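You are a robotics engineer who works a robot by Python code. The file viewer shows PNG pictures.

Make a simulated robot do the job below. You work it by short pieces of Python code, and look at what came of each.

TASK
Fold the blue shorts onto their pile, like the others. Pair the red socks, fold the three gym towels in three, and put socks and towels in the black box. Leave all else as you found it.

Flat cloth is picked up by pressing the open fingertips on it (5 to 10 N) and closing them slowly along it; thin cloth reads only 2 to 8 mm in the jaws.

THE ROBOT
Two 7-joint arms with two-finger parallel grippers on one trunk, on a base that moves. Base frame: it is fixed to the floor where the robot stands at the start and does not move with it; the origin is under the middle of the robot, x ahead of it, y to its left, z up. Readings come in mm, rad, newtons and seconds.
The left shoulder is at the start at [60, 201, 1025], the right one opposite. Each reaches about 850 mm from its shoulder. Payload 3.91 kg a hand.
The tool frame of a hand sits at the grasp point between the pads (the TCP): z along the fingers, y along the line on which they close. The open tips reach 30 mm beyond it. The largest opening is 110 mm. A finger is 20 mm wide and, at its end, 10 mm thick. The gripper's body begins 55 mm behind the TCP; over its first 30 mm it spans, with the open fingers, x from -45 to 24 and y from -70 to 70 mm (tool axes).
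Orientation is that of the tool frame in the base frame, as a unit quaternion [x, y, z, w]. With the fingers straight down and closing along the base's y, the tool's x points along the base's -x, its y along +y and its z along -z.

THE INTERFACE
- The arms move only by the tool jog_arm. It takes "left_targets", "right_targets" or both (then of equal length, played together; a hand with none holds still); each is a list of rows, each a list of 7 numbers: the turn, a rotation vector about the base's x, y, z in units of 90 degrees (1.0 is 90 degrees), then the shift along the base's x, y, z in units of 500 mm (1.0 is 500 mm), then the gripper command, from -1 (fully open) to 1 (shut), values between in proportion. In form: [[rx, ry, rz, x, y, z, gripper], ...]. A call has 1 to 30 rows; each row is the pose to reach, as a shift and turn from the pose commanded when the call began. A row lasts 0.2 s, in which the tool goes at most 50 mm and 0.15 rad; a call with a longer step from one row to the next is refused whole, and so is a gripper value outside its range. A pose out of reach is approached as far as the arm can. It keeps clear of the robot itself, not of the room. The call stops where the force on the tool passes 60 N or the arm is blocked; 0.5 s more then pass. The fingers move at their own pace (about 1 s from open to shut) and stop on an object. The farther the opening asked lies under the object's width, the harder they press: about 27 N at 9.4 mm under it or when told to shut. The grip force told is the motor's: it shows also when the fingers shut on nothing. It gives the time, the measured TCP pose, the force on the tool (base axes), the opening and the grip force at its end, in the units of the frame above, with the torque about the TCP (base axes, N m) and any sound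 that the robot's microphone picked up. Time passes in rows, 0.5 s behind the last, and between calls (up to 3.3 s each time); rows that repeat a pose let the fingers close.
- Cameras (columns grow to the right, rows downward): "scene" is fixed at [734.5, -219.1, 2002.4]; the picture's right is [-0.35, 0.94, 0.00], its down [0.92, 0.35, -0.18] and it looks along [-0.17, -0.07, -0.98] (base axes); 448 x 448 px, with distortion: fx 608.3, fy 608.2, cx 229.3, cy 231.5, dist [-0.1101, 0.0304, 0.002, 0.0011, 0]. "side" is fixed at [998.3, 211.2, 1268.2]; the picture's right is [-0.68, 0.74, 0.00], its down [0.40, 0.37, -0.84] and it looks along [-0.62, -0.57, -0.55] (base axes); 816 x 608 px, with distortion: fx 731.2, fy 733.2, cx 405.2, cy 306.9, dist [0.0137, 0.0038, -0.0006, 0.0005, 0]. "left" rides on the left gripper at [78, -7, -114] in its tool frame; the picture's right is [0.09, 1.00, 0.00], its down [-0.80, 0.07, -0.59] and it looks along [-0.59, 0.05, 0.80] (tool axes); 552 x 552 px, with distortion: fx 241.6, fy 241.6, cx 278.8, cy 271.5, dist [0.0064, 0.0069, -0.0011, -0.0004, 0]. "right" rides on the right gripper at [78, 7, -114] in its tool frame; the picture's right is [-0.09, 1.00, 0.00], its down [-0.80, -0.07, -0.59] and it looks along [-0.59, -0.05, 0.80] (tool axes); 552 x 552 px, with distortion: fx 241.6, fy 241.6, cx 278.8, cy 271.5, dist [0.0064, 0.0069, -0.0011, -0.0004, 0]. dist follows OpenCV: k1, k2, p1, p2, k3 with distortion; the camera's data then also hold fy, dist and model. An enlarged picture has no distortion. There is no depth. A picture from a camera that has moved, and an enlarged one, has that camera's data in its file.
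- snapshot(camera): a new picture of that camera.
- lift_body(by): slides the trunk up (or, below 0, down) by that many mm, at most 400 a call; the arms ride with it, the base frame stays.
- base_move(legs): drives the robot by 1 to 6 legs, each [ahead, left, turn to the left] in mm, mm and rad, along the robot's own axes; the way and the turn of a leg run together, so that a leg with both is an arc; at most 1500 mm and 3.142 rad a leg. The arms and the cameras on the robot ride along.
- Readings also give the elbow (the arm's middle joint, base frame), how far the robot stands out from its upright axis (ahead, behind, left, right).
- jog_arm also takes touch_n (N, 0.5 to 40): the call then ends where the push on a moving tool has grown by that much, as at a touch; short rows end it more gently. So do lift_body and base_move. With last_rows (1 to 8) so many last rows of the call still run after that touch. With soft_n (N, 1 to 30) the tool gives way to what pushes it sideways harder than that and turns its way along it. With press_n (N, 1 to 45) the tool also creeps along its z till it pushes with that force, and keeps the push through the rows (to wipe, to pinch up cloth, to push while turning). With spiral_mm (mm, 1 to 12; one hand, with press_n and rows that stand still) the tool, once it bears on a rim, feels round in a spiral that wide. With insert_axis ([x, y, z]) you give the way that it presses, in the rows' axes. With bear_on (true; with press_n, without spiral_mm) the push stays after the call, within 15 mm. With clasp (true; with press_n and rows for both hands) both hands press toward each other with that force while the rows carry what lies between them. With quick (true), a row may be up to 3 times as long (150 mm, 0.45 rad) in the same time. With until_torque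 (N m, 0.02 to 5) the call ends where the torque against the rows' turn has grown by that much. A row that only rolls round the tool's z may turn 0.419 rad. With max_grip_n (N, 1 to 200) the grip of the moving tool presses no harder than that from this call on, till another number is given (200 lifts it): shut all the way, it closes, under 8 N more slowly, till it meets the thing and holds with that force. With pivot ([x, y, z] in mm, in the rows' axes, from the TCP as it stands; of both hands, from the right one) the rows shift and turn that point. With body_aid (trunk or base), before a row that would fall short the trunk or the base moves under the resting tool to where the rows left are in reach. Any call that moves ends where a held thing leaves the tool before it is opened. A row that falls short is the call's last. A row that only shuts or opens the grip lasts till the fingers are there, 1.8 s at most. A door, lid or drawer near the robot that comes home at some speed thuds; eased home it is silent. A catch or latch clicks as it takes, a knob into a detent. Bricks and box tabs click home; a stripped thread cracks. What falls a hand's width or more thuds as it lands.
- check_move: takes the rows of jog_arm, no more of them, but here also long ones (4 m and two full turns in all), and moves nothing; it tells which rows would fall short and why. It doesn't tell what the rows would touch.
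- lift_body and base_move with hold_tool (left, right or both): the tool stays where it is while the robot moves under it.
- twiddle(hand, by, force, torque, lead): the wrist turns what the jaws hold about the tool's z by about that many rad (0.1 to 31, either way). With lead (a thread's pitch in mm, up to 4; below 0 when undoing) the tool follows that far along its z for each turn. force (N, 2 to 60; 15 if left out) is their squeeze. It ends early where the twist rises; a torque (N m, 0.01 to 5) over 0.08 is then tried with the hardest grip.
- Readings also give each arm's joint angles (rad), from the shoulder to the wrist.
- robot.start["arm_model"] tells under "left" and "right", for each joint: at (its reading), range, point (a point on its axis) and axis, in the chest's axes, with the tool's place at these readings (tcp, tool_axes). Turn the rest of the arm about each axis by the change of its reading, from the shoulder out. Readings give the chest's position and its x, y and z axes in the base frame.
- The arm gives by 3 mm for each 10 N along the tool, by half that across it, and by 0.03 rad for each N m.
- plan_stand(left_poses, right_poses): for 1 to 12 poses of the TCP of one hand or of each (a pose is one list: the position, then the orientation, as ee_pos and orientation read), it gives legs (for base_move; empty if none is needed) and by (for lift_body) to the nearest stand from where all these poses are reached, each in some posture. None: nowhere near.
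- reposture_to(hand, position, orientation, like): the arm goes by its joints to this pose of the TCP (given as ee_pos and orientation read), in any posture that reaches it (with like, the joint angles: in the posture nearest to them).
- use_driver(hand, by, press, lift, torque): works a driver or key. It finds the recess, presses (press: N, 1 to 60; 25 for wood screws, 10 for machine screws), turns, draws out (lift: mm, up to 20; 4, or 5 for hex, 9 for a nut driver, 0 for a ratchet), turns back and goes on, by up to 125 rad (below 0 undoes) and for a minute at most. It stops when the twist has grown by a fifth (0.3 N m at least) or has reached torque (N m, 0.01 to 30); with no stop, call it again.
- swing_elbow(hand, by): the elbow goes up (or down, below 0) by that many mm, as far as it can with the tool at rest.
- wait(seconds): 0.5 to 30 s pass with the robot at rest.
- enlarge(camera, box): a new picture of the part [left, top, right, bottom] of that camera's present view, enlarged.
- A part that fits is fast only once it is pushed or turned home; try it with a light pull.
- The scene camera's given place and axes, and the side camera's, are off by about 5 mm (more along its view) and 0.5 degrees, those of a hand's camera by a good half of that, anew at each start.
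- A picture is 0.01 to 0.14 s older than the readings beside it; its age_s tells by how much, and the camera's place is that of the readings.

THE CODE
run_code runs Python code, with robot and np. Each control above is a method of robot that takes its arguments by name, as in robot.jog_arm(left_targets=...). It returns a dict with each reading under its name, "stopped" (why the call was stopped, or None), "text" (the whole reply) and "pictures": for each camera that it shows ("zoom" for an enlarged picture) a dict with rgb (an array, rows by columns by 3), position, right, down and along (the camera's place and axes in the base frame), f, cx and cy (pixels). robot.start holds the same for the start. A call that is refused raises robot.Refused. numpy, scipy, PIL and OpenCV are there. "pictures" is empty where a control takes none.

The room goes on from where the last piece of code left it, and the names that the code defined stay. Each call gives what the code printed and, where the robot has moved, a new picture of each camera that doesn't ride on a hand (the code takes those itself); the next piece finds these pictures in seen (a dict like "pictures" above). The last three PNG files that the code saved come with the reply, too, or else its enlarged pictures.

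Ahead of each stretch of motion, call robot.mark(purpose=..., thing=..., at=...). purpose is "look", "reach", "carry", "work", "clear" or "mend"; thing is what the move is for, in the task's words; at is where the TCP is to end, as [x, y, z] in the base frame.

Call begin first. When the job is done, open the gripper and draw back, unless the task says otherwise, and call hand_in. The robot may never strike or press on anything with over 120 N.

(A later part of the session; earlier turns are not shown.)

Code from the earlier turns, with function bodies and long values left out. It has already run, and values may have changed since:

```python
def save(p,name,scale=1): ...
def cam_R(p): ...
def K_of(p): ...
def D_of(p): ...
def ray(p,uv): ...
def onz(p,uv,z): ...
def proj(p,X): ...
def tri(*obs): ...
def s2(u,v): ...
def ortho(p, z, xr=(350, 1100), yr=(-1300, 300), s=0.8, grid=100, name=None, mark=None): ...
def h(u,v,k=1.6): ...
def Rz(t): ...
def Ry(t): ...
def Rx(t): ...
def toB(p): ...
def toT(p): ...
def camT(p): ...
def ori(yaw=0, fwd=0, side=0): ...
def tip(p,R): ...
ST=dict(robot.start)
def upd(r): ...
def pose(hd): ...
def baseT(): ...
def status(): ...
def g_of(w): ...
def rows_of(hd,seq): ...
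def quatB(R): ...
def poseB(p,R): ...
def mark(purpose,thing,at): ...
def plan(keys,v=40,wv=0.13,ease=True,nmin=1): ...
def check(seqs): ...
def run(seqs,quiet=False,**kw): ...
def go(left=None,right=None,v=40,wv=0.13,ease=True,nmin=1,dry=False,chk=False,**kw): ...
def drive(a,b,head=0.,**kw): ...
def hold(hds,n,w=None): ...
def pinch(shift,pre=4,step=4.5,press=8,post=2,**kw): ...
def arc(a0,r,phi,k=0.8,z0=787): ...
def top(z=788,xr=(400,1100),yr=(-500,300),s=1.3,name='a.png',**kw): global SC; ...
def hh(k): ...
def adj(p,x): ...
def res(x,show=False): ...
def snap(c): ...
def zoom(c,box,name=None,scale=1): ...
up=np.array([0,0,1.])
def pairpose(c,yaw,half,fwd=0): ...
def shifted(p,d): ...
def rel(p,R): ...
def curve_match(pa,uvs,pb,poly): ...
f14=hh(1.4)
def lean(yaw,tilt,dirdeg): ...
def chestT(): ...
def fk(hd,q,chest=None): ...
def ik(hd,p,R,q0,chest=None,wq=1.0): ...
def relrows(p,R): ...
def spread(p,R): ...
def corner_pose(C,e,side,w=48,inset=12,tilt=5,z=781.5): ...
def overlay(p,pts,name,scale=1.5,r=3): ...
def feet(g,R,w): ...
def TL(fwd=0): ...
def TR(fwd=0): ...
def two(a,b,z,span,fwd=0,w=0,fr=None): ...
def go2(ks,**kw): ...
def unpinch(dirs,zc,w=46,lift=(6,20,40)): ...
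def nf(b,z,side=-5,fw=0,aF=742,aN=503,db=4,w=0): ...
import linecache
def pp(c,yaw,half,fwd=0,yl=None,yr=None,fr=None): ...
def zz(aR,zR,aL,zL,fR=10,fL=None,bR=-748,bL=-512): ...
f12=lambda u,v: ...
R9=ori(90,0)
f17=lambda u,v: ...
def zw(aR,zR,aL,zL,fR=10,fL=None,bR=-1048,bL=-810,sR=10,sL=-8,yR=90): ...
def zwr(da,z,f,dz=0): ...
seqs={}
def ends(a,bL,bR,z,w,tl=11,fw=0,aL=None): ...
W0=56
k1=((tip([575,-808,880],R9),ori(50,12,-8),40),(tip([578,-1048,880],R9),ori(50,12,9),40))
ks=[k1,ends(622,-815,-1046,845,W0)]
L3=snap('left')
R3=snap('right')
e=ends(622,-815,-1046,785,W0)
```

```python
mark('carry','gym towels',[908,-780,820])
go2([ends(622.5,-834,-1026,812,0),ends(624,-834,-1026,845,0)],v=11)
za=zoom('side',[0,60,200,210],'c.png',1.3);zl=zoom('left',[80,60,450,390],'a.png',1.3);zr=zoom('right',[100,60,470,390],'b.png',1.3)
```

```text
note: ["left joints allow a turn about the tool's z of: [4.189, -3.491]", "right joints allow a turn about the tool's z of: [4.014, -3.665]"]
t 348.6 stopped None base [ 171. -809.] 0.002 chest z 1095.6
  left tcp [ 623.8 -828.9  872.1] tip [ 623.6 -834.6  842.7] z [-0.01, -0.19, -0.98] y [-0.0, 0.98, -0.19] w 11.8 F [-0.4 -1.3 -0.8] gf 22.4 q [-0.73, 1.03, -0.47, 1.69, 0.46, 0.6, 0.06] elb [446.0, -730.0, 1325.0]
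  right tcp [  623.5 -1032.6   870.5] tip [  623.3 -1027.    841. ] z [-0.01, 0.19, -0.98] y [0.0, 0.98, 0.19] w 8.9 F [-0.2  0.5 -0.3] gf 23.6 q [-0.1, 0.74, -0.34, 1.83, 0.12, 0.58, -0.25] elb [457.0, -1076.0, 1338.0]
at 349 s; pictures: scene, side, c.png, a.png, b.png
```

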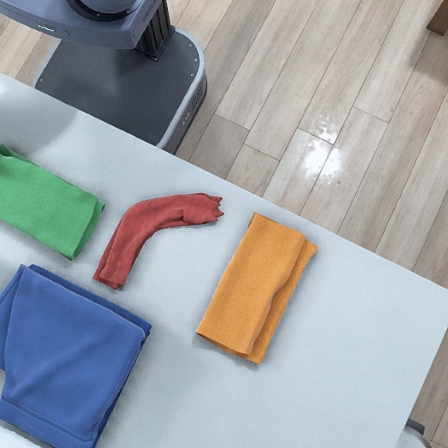

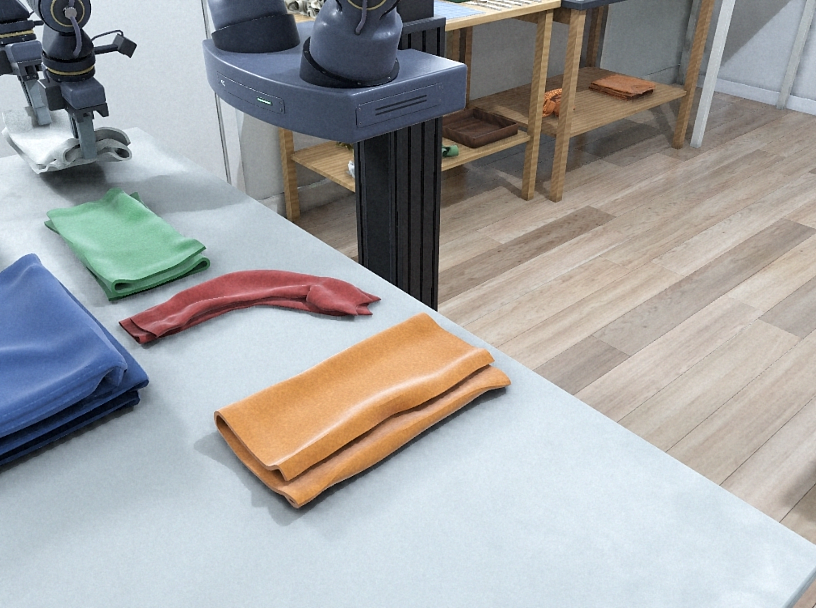

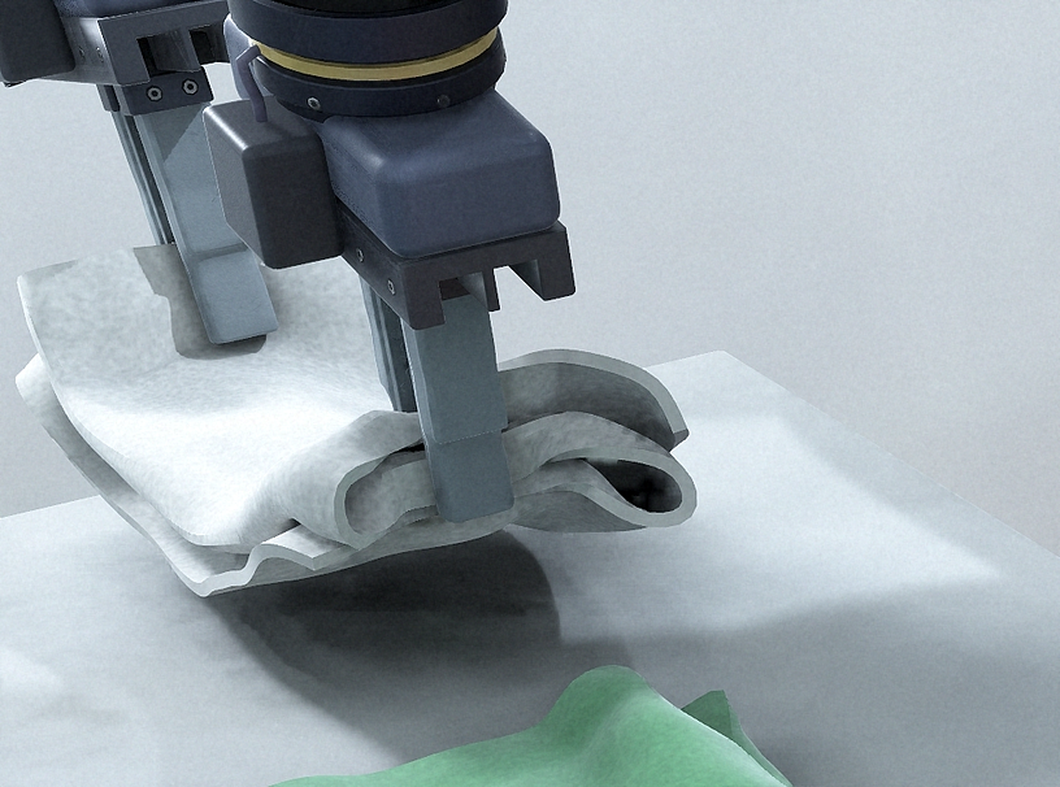

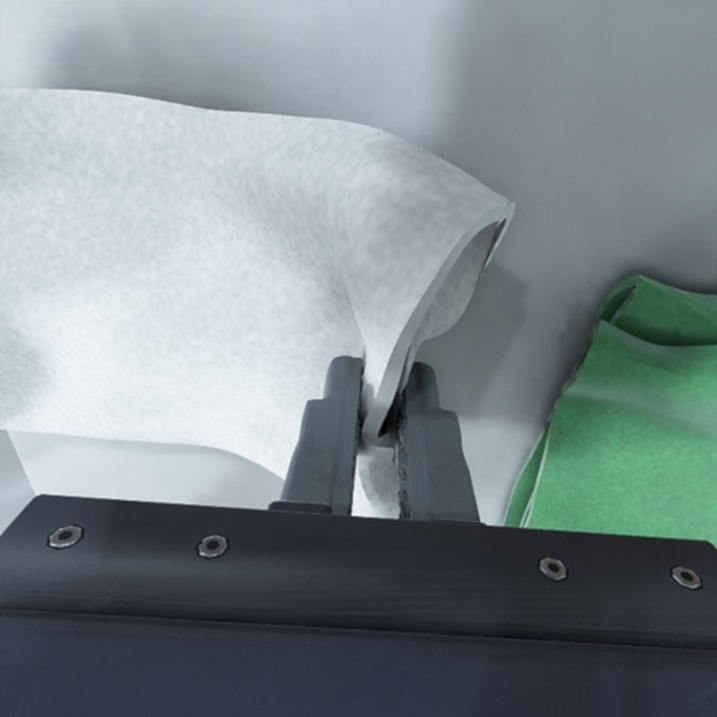

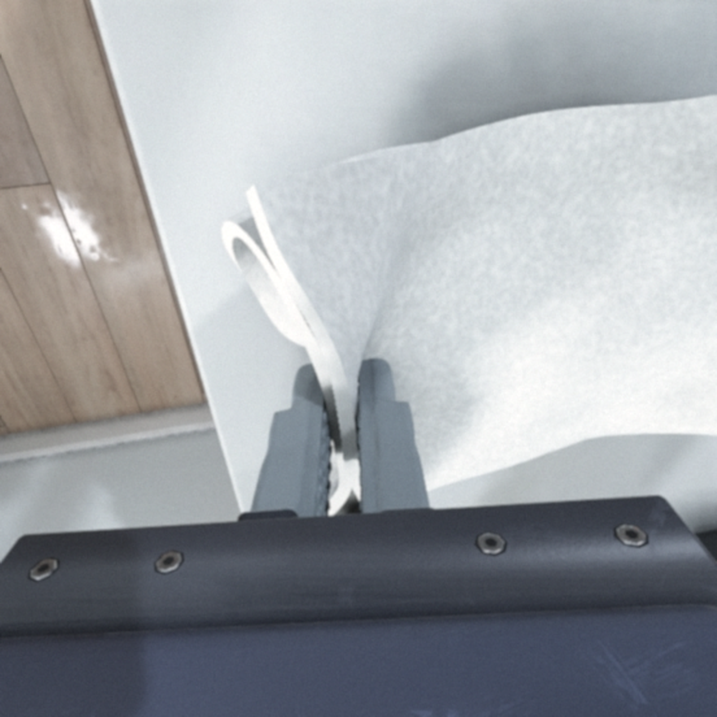

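```python
go2([ends(680,-850,-1045,895,0),ends(735,-856,-1051,925,0)],v=20,quiet=True)
drive(298,-745,0);status()
ks=[ends(900,-780,-975,915,0,9,3)]
q=go2(ks+[ends(908,-780,-975,797,0,6,3)],dry=True)
L3=snap('left');R3=snap('right');save(L3,'a.png',1.4);save(R3,'b.png',1.4)
```

```text
note: ["left joints allow a turn about the tool's z of: [3.84, -3.142]", "right joints allow a turn about the tool's z of: [3.665, -3.316]"]
t 353.1 stopped None base [ 295. -747.] -0.008 chest z 1095.6
  left tcp [ 860.5 -789.5  953.1] tip [ 860.7 -795.2  923.6] z [0.01, -0.19, -0.98] y [0.0, 0.98, -0.19] w 11.8 F [-0.7 -1.4 -0.5] gf 22.7 q [-0.67, 1.11, -0.53, 1.16, 0.38, 1.03, 0.18] elb [592.0, -671.0, 1302.0]
  right tcp [ 859.4 -995.9  953.7] tip [ 859.3 -990.   924.3] z [-0.0, 0.2, -0.98] y [0.01, 0.98, 0.2] w 8.9 F [-0.4  0.8 -0.1] gf 24.0 q [-0.09, 0.8, -0.34, 1.32, 0.11, 1.03, -0.21] elb [594.0, -1011.0, 1325.0]
check 6 rows: every row is in reach
at 353 s; pictures: scene, side, a.png, b.png
```

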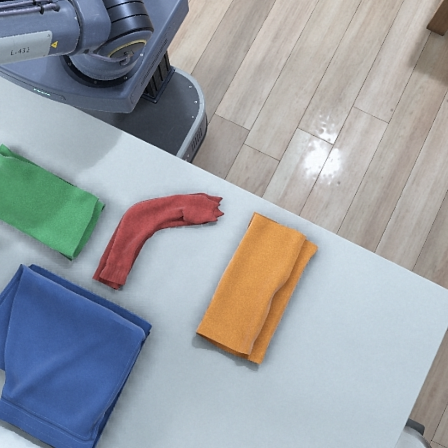

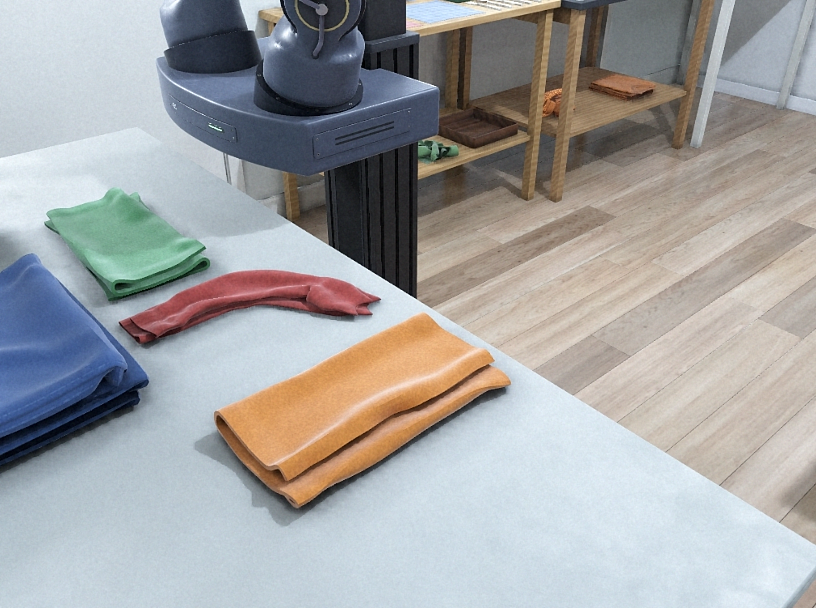

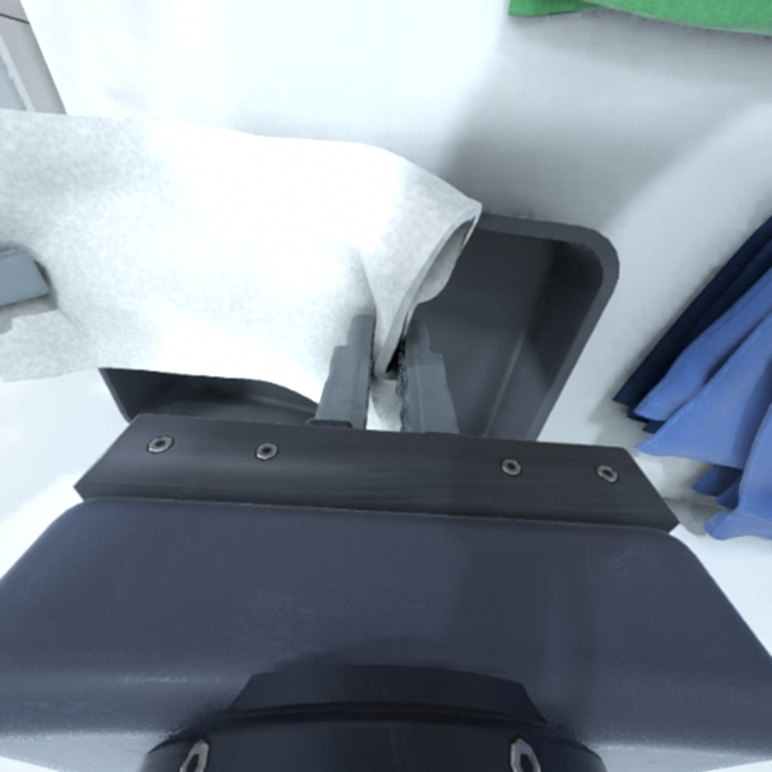

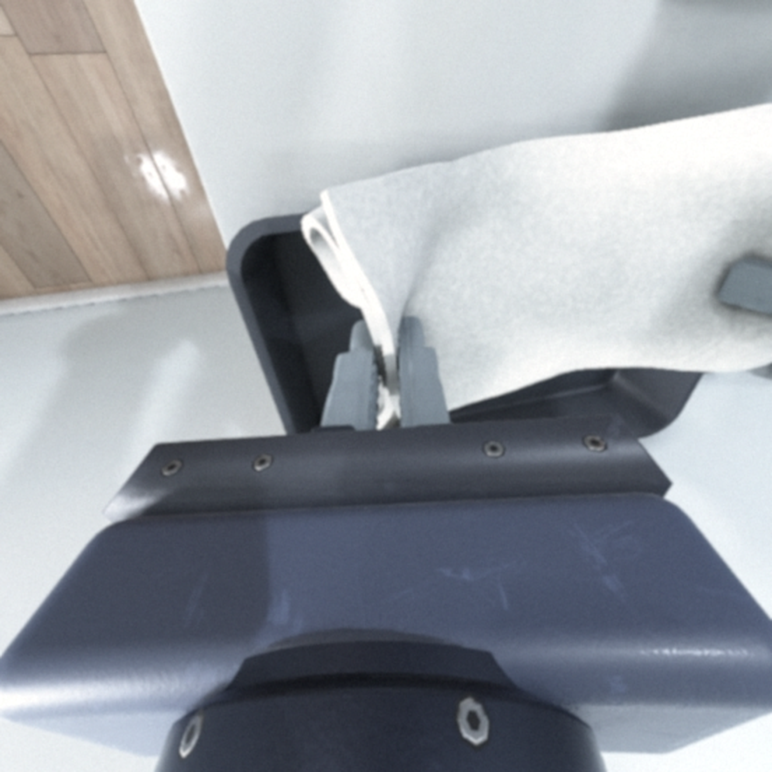

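```python
A=ortho(L3,858,xr=(760,1120),yr=(-1120,-640),s=2,grid=50,name='a.png');B=ortho(R3,858,xr=(760,1120),yr=(-1120,-640),s=2,grid=50,name='b.png')
print('near edge of packet',onz(L3,[f14(475,200),f14(350,143),f14(200,125)],915),onz(R3,[f14(325,190),f14(530,143)],915))
print('far edge',onz(L3,[f14(320,400),f14(200,375),f14(50,378)],905),onz(R3,[f14(450,410),f14(600,368)],905))
```

```text
near edge of packet [[ 800.8 -770.5  915. ]
 [ 787.2 -820.8  915. ]
 [ 787.2 -881.8  915. ]] [[  795.5 -1007.8   915. ]
 [  788.9  -924.1   915. ]]
far edge [[  927.9  -842.7   905. ]
 [  926.1  -927.7   905. ]
 [  958.2 -1059.9   905. ]] [[ 932.1 -952.3  905. ]
 [ 921.9 -846.3  905. ]]
at 353 s; pictures: a.png, b.png
```

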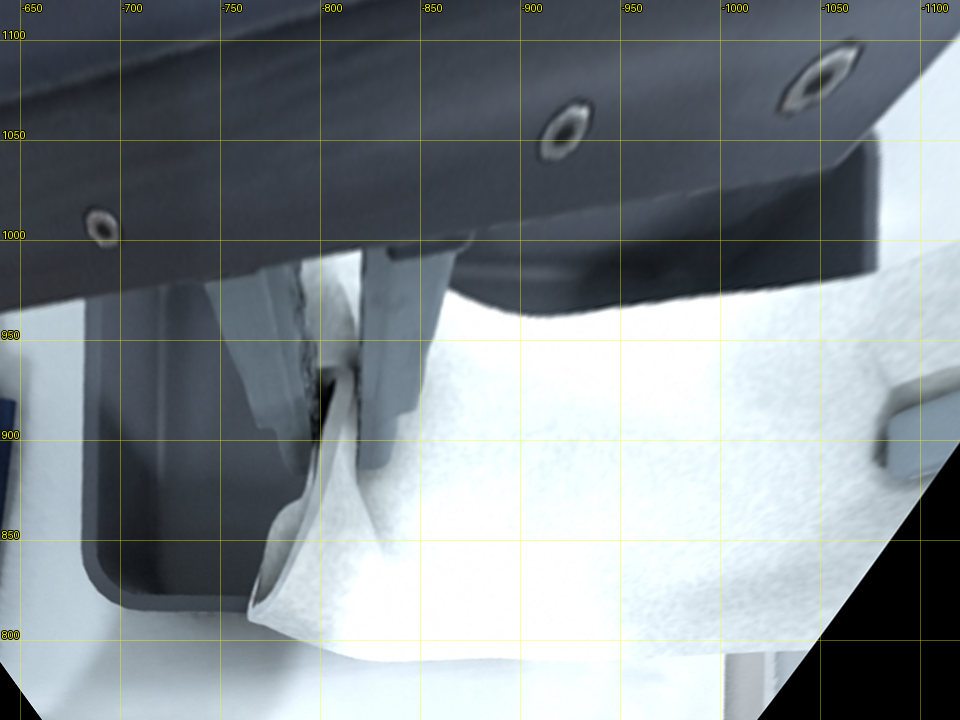

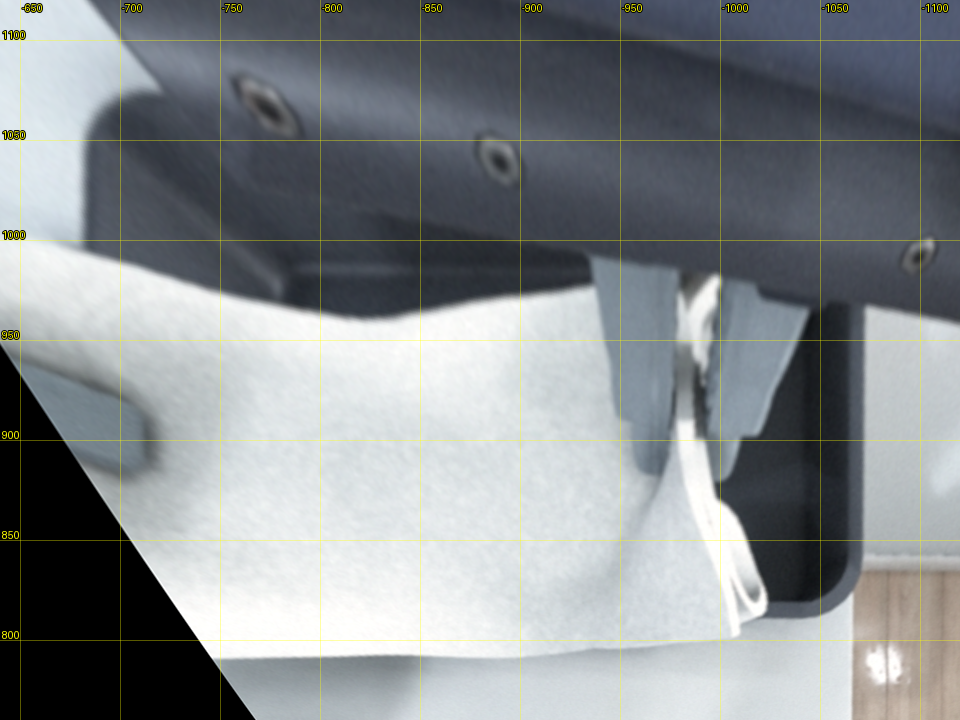

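```python
go2([ends(905,-782,-977,905,0,9,2),ends(911,-779,-975,860,0,7,2),ends(911,-779,-975,815,0,6,2)],v=20,quiet=True)
r=go2([ends(911,-779,-975,786,0,6,2)],v=4,ease=False,touch_n=3.5)
L3=snap('left');R3=snap('right');save(L3,'a.png',1.4);save(R3,'b.png',1.4)
```

```text
note: ["left joints allow a turn about the tool's z of: [3.665, -2.967]", "right joints allow a turn about the tool's z of: [3.665, -3.316]"]
STOPPED stopped in row 7 (right hand): the force on the tool changed by as much as was asked; the commanded pose now lies on the row's line, as far along as the tool got
  note: ["left joints allow a turn about the tool's z of: [3.665, -2.967]", "right joints allow a turn about the tool's z of: [3.665, -3.316]", "stopped in row 7 (right hand): the force on the tool changed by as much as was asked; the commanded pose now lies on the row's line, as far along as the tool got"]
t 357.8 stopped stopped in row 7 (right hand): the force on the tool changed by as much as was asked; the commanded pose now lies on the row's line, as far along as the tool got base [ 295. -747.] -0.008 chest z 1095.6
  left tcp [ 910.2 -775.9  825.9] tip [ 911.2 -778.9  796.1] z [0.03, -0.1, -0.99] y [0.0, 0.99, -0.1] w 11.5 F [-0.5 -1.4  0.5] gf 21.6 q [-0.52, 1.43, -0.52, 0.88, 0.34, 0.95, 0.2] elb [646.0, -686.0, 1197.0]
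  right tcp [ 910.3 -978.   827.2] tip [ 911.4 -974.7  797.4] z [0.04, 0.11, -0.99] y [0.0, 0.99, 0.11] w 8.9 F [-0.4  0.4  2.5] gf 23.6 q [-0.04, 1.14, -0.33, 1.11, 0.09, 0.85, -0.15] elb [661.0, -985.0, 1232.0]
at 358 s; pictures: scene, side, a.png, b.png
```

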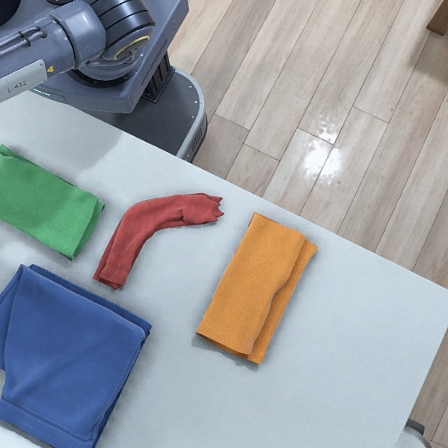

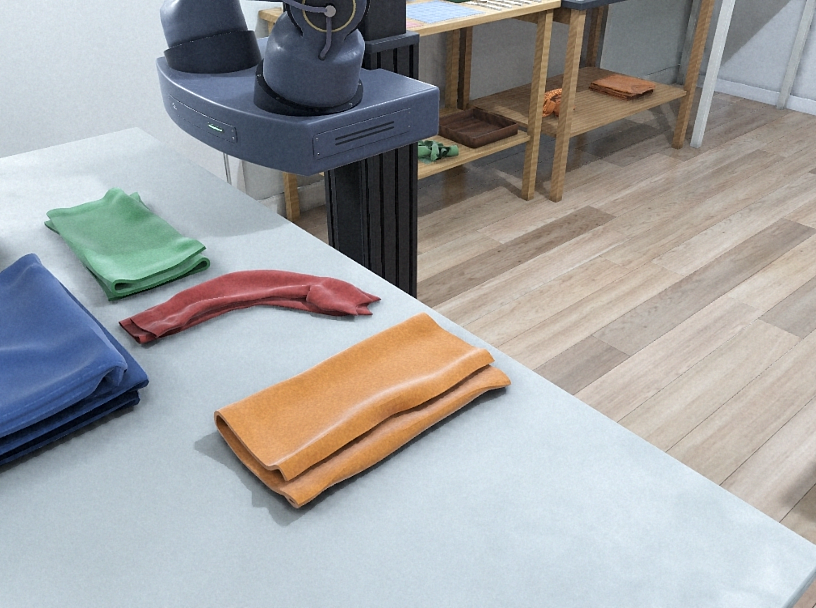

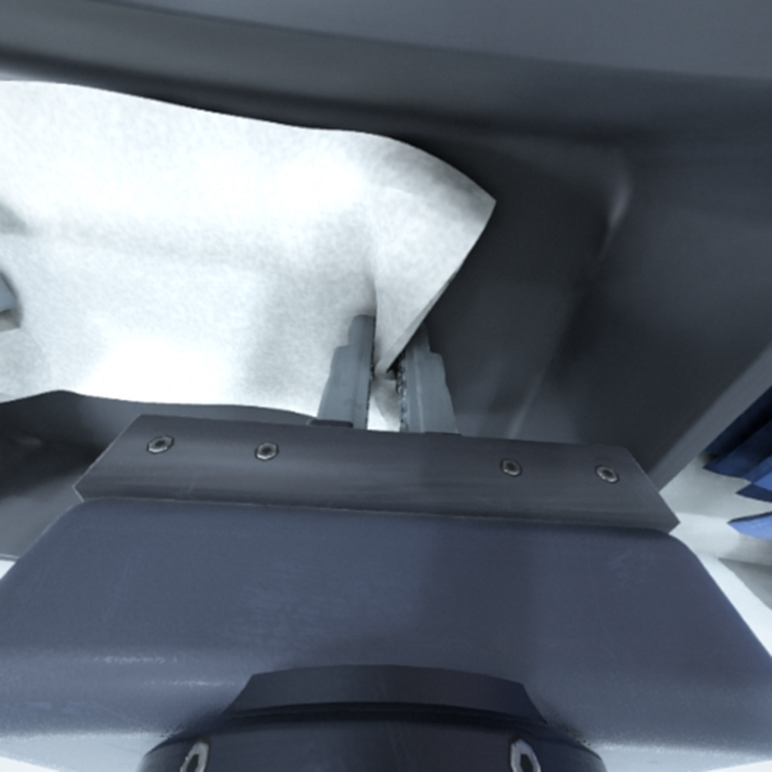

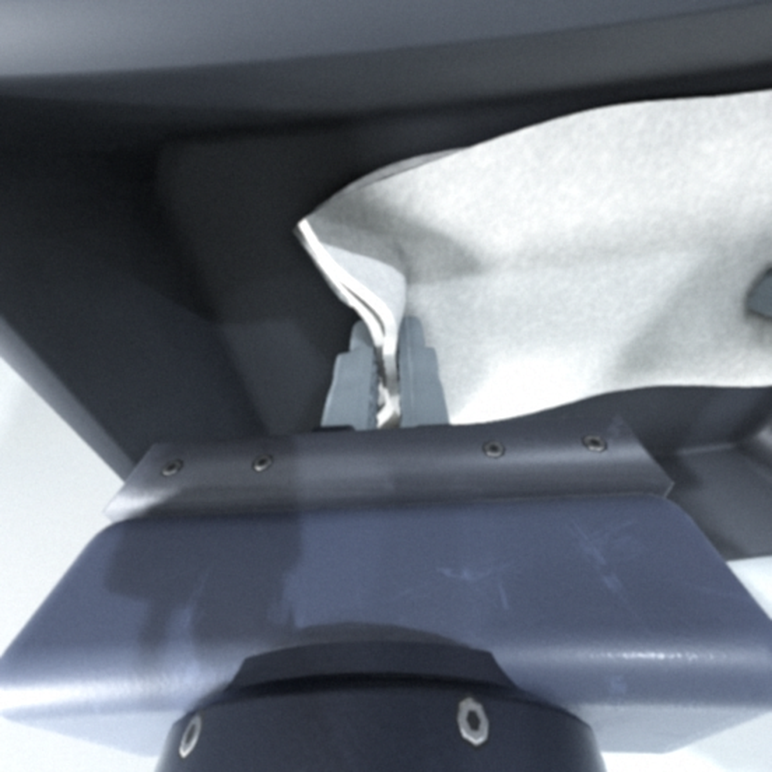

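```python
def letgo(w=44,sw=16,rise=4,top_=100):
    seqs={}
    for hd,s in(('left',1),('right',-1)):
        p,R=pose(hd);d=np.array([0,s,0.]);w0=ST[hd+'_width'];l=[]
        for i in range(1,7):
            wi=w0+(w-w0)*min(1,i/5)
            l.append((p+d*(1.6+(w-w0-3)/2*(i-1)/5),R,max(wi,w0+6,14)))
        e=l[-1][0]
        l+=[(e+d*sw*f+up*rise*g,R,w) for f,g in((0.15,0.6),(0.45,1),(0.8,1.2),(1,2))]
        e=l[-1][0]
        l+=[(e+up*z,R,w) for z in(8,22,45,72,top_)]
        seqs[hd]=l
    return run(seqs)
mark('clear','gym towels',[911,-745,935])
letgo()
L3=snap('left');R3=snap('right');save(L3,'a.png',1.4);save(R3,'b.png',1.4)
```

```text
note: ["left joints allow a turn about the tool's z of: [3.665, -3.142]", "right joints allow a turn about the tool's z of: [3.665, -3.142]"]
t 361.2 stopped None base [ 295. -747.] -0.008 chest z 1095.6
  left tcp [ 909.6 -742.7  934.5] tip [ 910.6 -745.9  904.7] z [0.03, -0.11, -0.99] y [0.0, 0.99, -0.11] w 44.4 F [-0.2 -0.9 -0.3] gf 0.1 q [-0.55, 1.19, -0.54, 0.98, 0.29, 1.09, 0.17] elb [623.0, -657.0, 1269.0]
  right tcp [  909.8 -1012.1   934.9] tip [  910.9 -1009.    905.1] z [0.04, 0.1, -0.99] y [-0.0, 0.99, 0.1] w 43.7 F [-0.5 -0.1 -0.2] gf 0.0 q [-0.06, 0.94, -0.35, 1.1, 0.05, 1.05, -0.17] elb [625.0, -1002.0, 1289.0]
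at 361 s; pictures: scene, side, a.png, b.png
```

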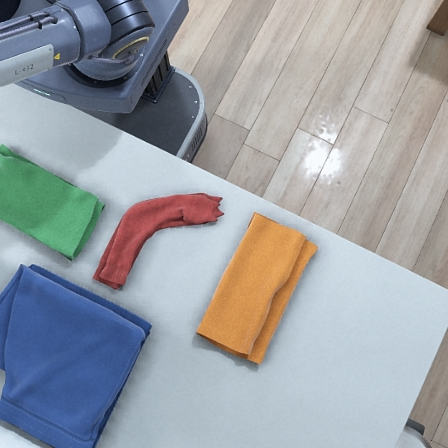

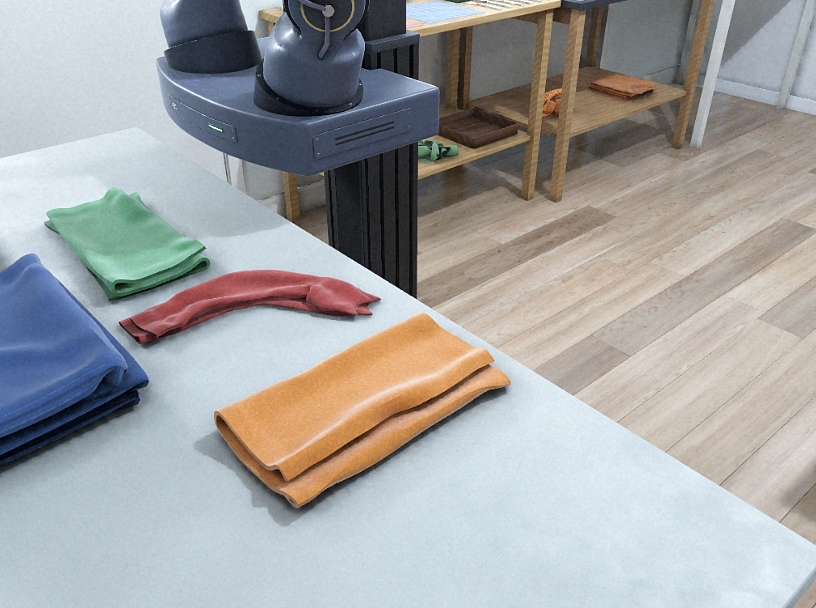

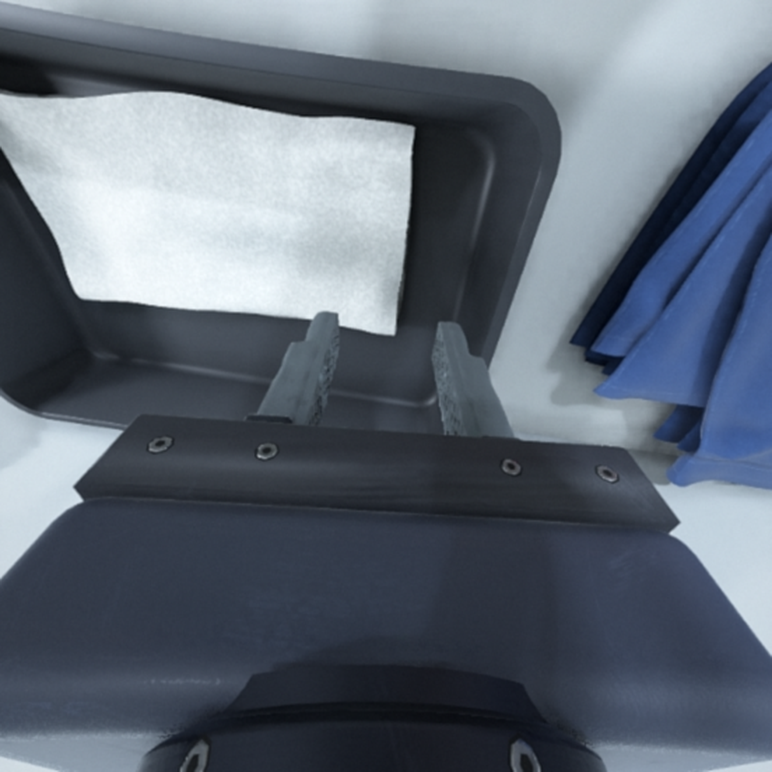

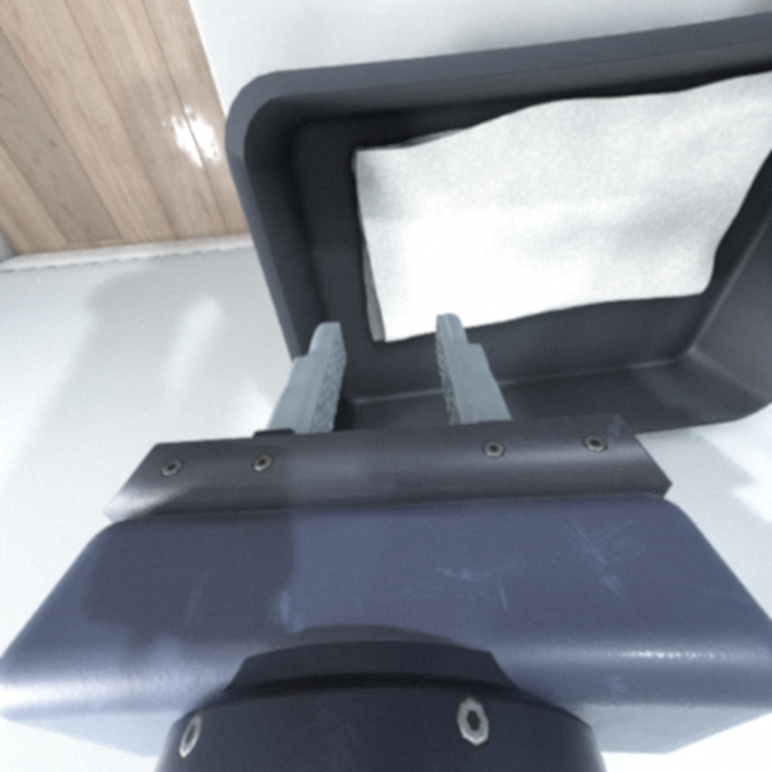

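```python
print('white in box',onz(L3,[f14(414,127),f14(396,334)],803),onz(R3,[f14(357,151),f14(386,341)],803))
print('floor',onz(L3,[f14(495,160),f14(440,400),f14(300,390)],786),onz(R3,[f14(295,150),f14(345,400),f14(500,383),f14(400,112)],786))
ks=[ends(800,-640,-890,915,W0,9),ends(690,-530,-760,880,W0),ends(670,-514,-740,840,W0)]
e=ends(670,-514,-740,785,W0)
q=go2(ks+[e],dry=True)
mark('reach','gym towels',e[0][0])
go2(ks,v=35)
L3=snap('left');R3=snap('right')
def ov2(e,w=W0):
    overlay(L3,feet(e[0][0]+30*e[0][1][:,2],e[0][1],w),'a.png');overlay(R3,feet(e[1][0]+30*e[1][1][:,2],e[1][1],w),'b.png')
ov2(e)
```

```text
white in box [[ 833.6 -751.7  803. ]
 [ 969.4 -749.4  803. ]] [[  843.5 -1012.6   803. ]
 [  975.7 -1008.2   803. ]]
floor [[ 846.1 -699.8  786. ]
 [1048.3 -699.2  786. ]
 [1060.1 -843.1  786. ]] [[  840.7 -1050.5   786. ]
 [ 1048.7 -1055.4   786. ]
 [ 1053.9  -896.    786. ]
 [  828.2  -983.7   786. ]]
check 13 rows: every row is in reach
  note: ["left joints allow a turn about the tool's z of: [3.665, -4.189]", "right joints allow a turn about the tool's z of: [3.491, -4.363]"]
t 364.9 stopped None base [ 295. -747.] -0.008 chest z 1095.6
  left tcp [ 670.4 -508.8  869.6] tip [ 670.3 -514.3  840.1] z [-0.0, -0.19, -0.98] y [-0.0, 0.98, -0.19] w 56.2 F [-0.3 -0.7 -0.3] gf 0.1 q [-0.15, 0.63, -0.49, 2.1, 0.3, 0.44, -0.51] elb [553.0, -482.0, 1362.0]
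  right tcp [ 670.1 -745.6  869.4] tip [ 670.1 -739.9  839.9] z [0.0, 0.19, -0.98] y [-0.0, 0.98, 0.19] w 56.2 F [-0.2 -0.   0.2] gf 0.0 q [-0.64, 0.88, -0.25, 1.99, 0.13, 0.36, 0.34] elb [563.0, -877.0, 1351.0]
at 365 s; pictures: scene, side, a.png, b.png
```

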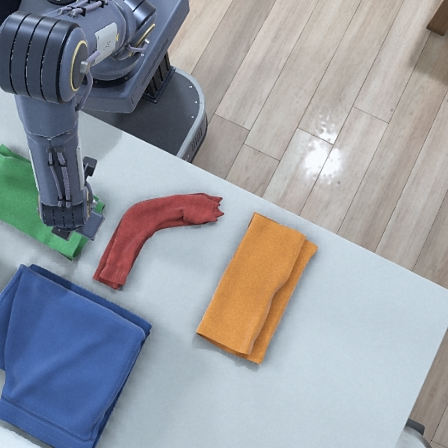

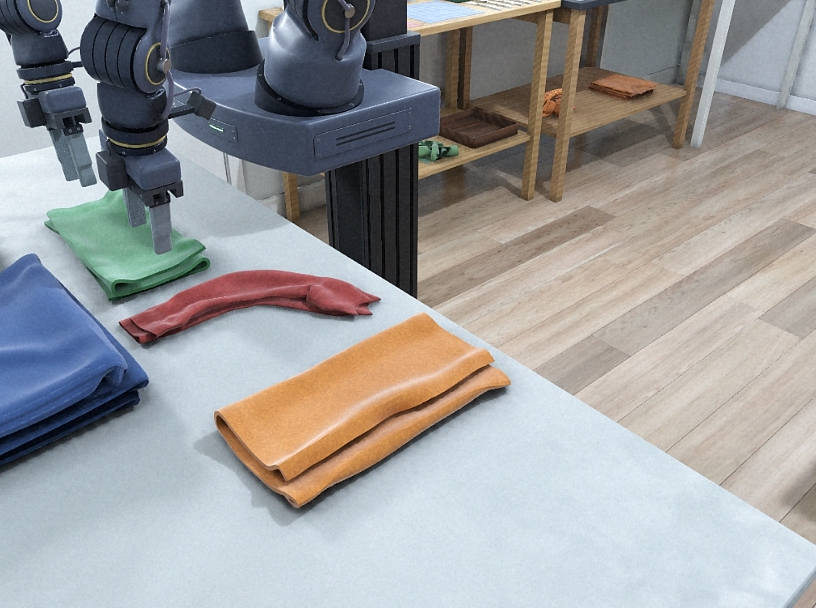

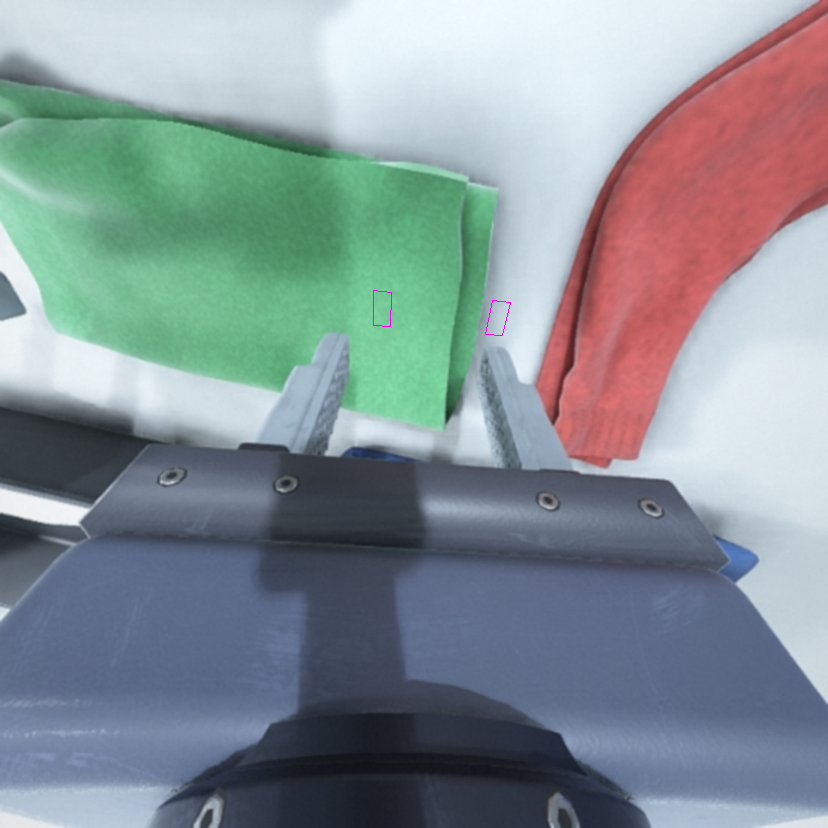

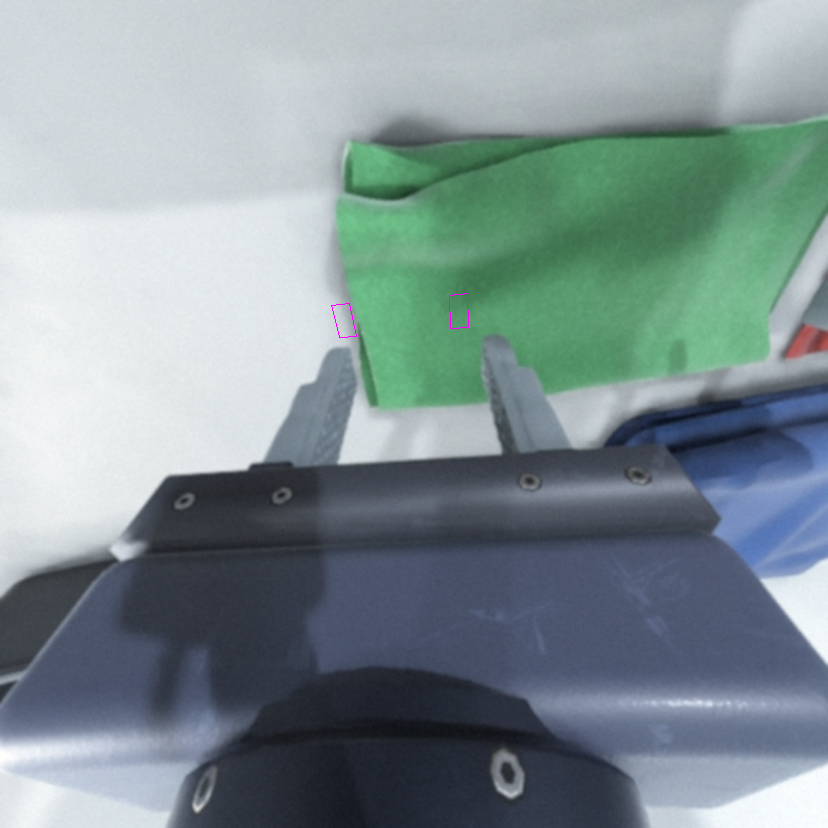

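```python
go2([ends(670,-514.5,-742,791,W0)],v=18,quiet=True)
pinch({'left':[0,-19,0],'right':[0,19,0]},pre=4,step=5.7,press=8,post=2)
if min(ST['left_width'],ST['right_width'])>6:
    bl=(pose('left')[0]+30*pose('left')[1][:,2])[1];br=(pose('right')[0]+30*pose('right')[1][:,2])[1]
    mark('carry','gym towels',[908,-780,840])
    go2([ends(670.5,bl,br,812,0),ends(672,bl,br,850,0)],v=13)
za=zoom('side',[0,130,260,325],'c.png',1.3);zl=zoom('left',[80,60,450,390],'a.png',1.3);zr=zoom('right',[100,60,470,390],'b.png',1.3)
```

```text
note: ["left joints allow a turn about the tool's z of: [3.665, -4.363]", "right joints allow a turn about the tool's z of: [3.665, -4.538]"]
  note: ["left joints allow a turn about the tool's z of: [3.84, -4.363]", "right joints allow a turn about the tool's z of: [3.491, -4.538]"]
t 369.4 stopped None base [ 295. -747.] -0.008 chest z 1095.7
  left tcp [ 671.  -529.2  817.5] tip [ 671.2 -535.2  788.1] z [0.01, -0.2, -0.98] y [0.0, 0.98, -0.2] w 11.5 F [ 1.4  0.1 10.3] gf 23.7 q [-0.03, 0.79, -0.34, 2.09, 0.36, 0.27, -0.56] elb [596.0, -472.0, 1322.0]
  right tcp [ 669.4 -727.8  817.9] tip [ 669.4 -721.9  788.5] z [-0.0, 0.2, -0.98] y [-0.0, 0.98, 0.2] w 10.4 F [-1.4 -0.5  8.8] gf 27.0 q [-0.59, 1.04, -0.2, 1.93, 0.16, 0.24, 0.33] elb [596.0, -854.0, 1311.0]
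  note: ["left joints allow a turn about the tool's z of: [3.84, -4.189]", "right joints allow a turn about the tool's z of: [3.491, -4.538]"]
t 371.0 stopped None base [ 295. -747.] -0.008 chest z 1095.6
  left tcp [ 671.3 -529.9  876.6] tip [ 671.2 -535.4  847.1] z [-0.0, -0.18, -0.98] y [-0.01, 0.98, -0.18] w 10.4 F [-0.7 -2.1 -0.6] gf 21.1 q [-0.23, 0.64, -0.5, 2.12, 0.3, 0.44, -0.43] elb [551.0, -497.0, 1367.0]
  right tcp [ 672.3 -727.3  877. ] tip [ 672.4 -721.8  847.5] z [0.0, 0.19, -0.98] y [0.0, 0.98, 0.19] w 10.0 F [-0.3  1.7 -0.2] gf 26.9 q [-0.69, 0.89, -0.26, 1.95, 0.15, 0.4, 0.38] elb [557.0, -864.0, 1353.0]
at 371 s; pictures: scene, side, c.png, a.png, b.png
```

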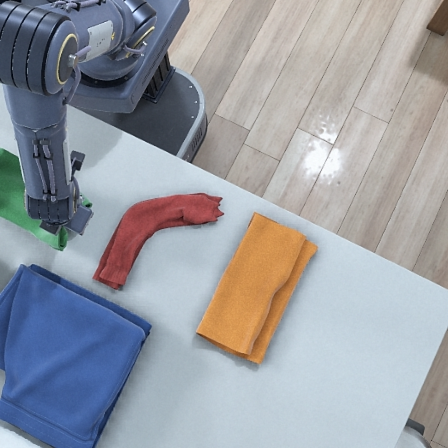

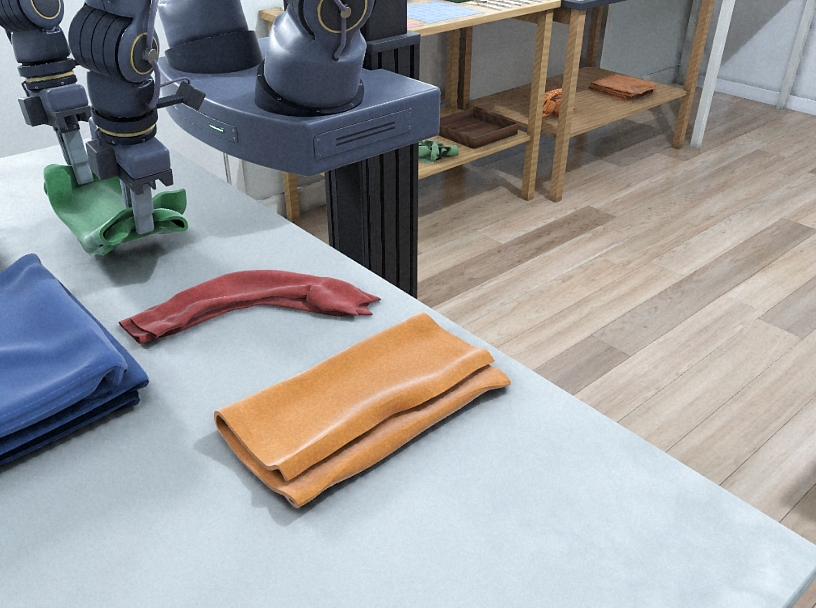

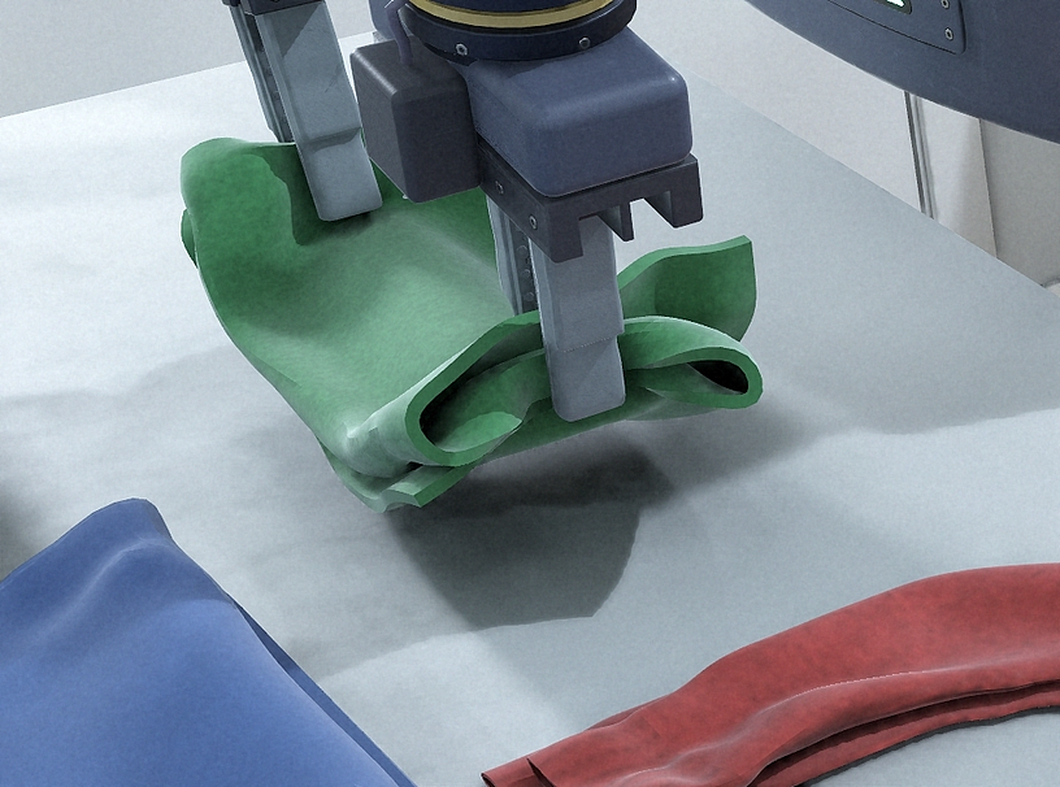

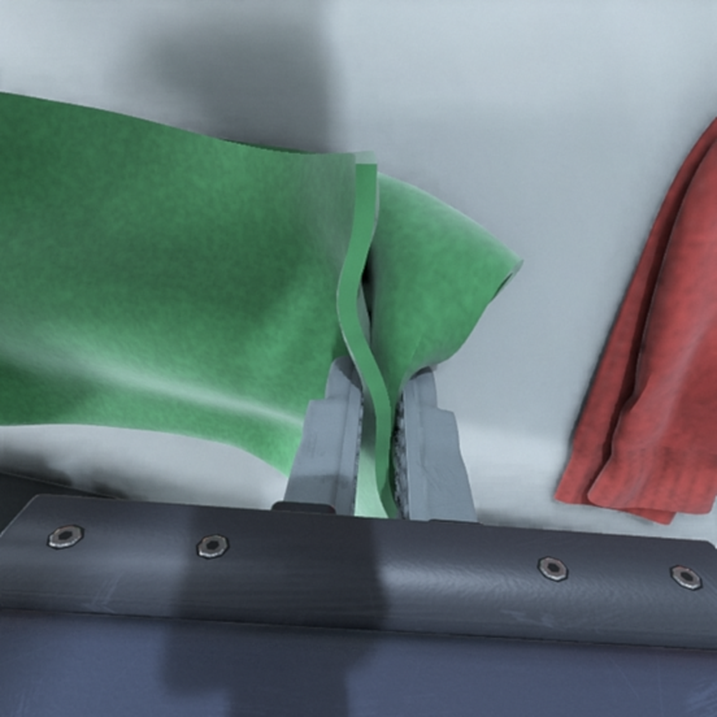

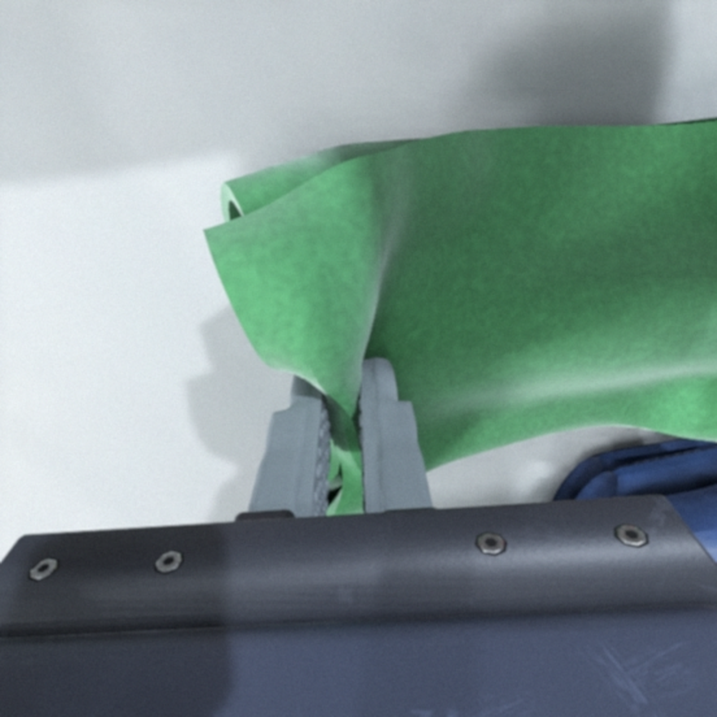

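```python
sp=186.5
def cc(a,b,z,tl=11,fw=0): return ends(a,b+sp/2,b-sp/2,z,0,tl,fw)
ks=[cc(705,-675,905),cc(800,-790,930,10,1),cc(895,-870,915,9,2),cc(908,-880,870,7,2),cc(908,-880,828,6,2)]
go2(ks,v=28,quiet=True)
r=go2([cc(908,-880,800,6,2)],v=4,ease=False,touch_n=3.0)
L3=snap('left');R3=snap('right');save(L3,'a.png',1.4);save(R3,'b.png',1.4)
```

```text
note: ["left joints allow a turn about the tool's z of: [3.665, -2.967]", "right joints allow a turn about the tool's z of: [3.491, -3.316]"]
STOPPED stopped in row 7 (left hand): the force on the tool changed by as much as was asked; the commanded pose now lies on the row's line, as far along as the tool got
  note: ["left joints allow a turn about the tool's z of: [3.665, -2.967]", "right joints allow a turn about the tool's z of: [3.491, -3.316]", "stopped in row 7 (left hand): the force on the tool changed by as much as was asked; the commanded pose now lies on the row's line, as far along as the tool got"]
t 378.5 stopped stopped in row 7 (left hand): the force on the tool changed by as much as was asked; the commanded pose now lies on the row's line, as far along as the tool got base [ 295. -747.] -0.008 chest z 1095.9
  left tcp [ 906.7 -784.1  837.8] tip [ 907.9 -787.2  808. ] z [0.04, -0.1, -0.99] y [-0.0, 0.99, -0.1] w 10.4 F [-0.4 -2.2  2.3] gf 21.1 q [-0.53, 1.4, -0.49, 0.9, 0.3, 0.95, 0.24] elb [643.0, -685.0, 1207.0]
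  right tcp [ 907.7 -976.2  837.6] tip [ 908.7 -973.1  807.8] z [0.03, 0.1, -0.99] y [0.0, 0.99, 0.1] w 10.0 F [-0.7  1.9  2.2] gf 26.6 q [-0.04, 1.12, -0.31, 1.13, 0.04, 0.86, -0.12] elb [656.0, -989.0, 1240.0]
at 378 s; pictures: scene, side, a.png, b.png
```

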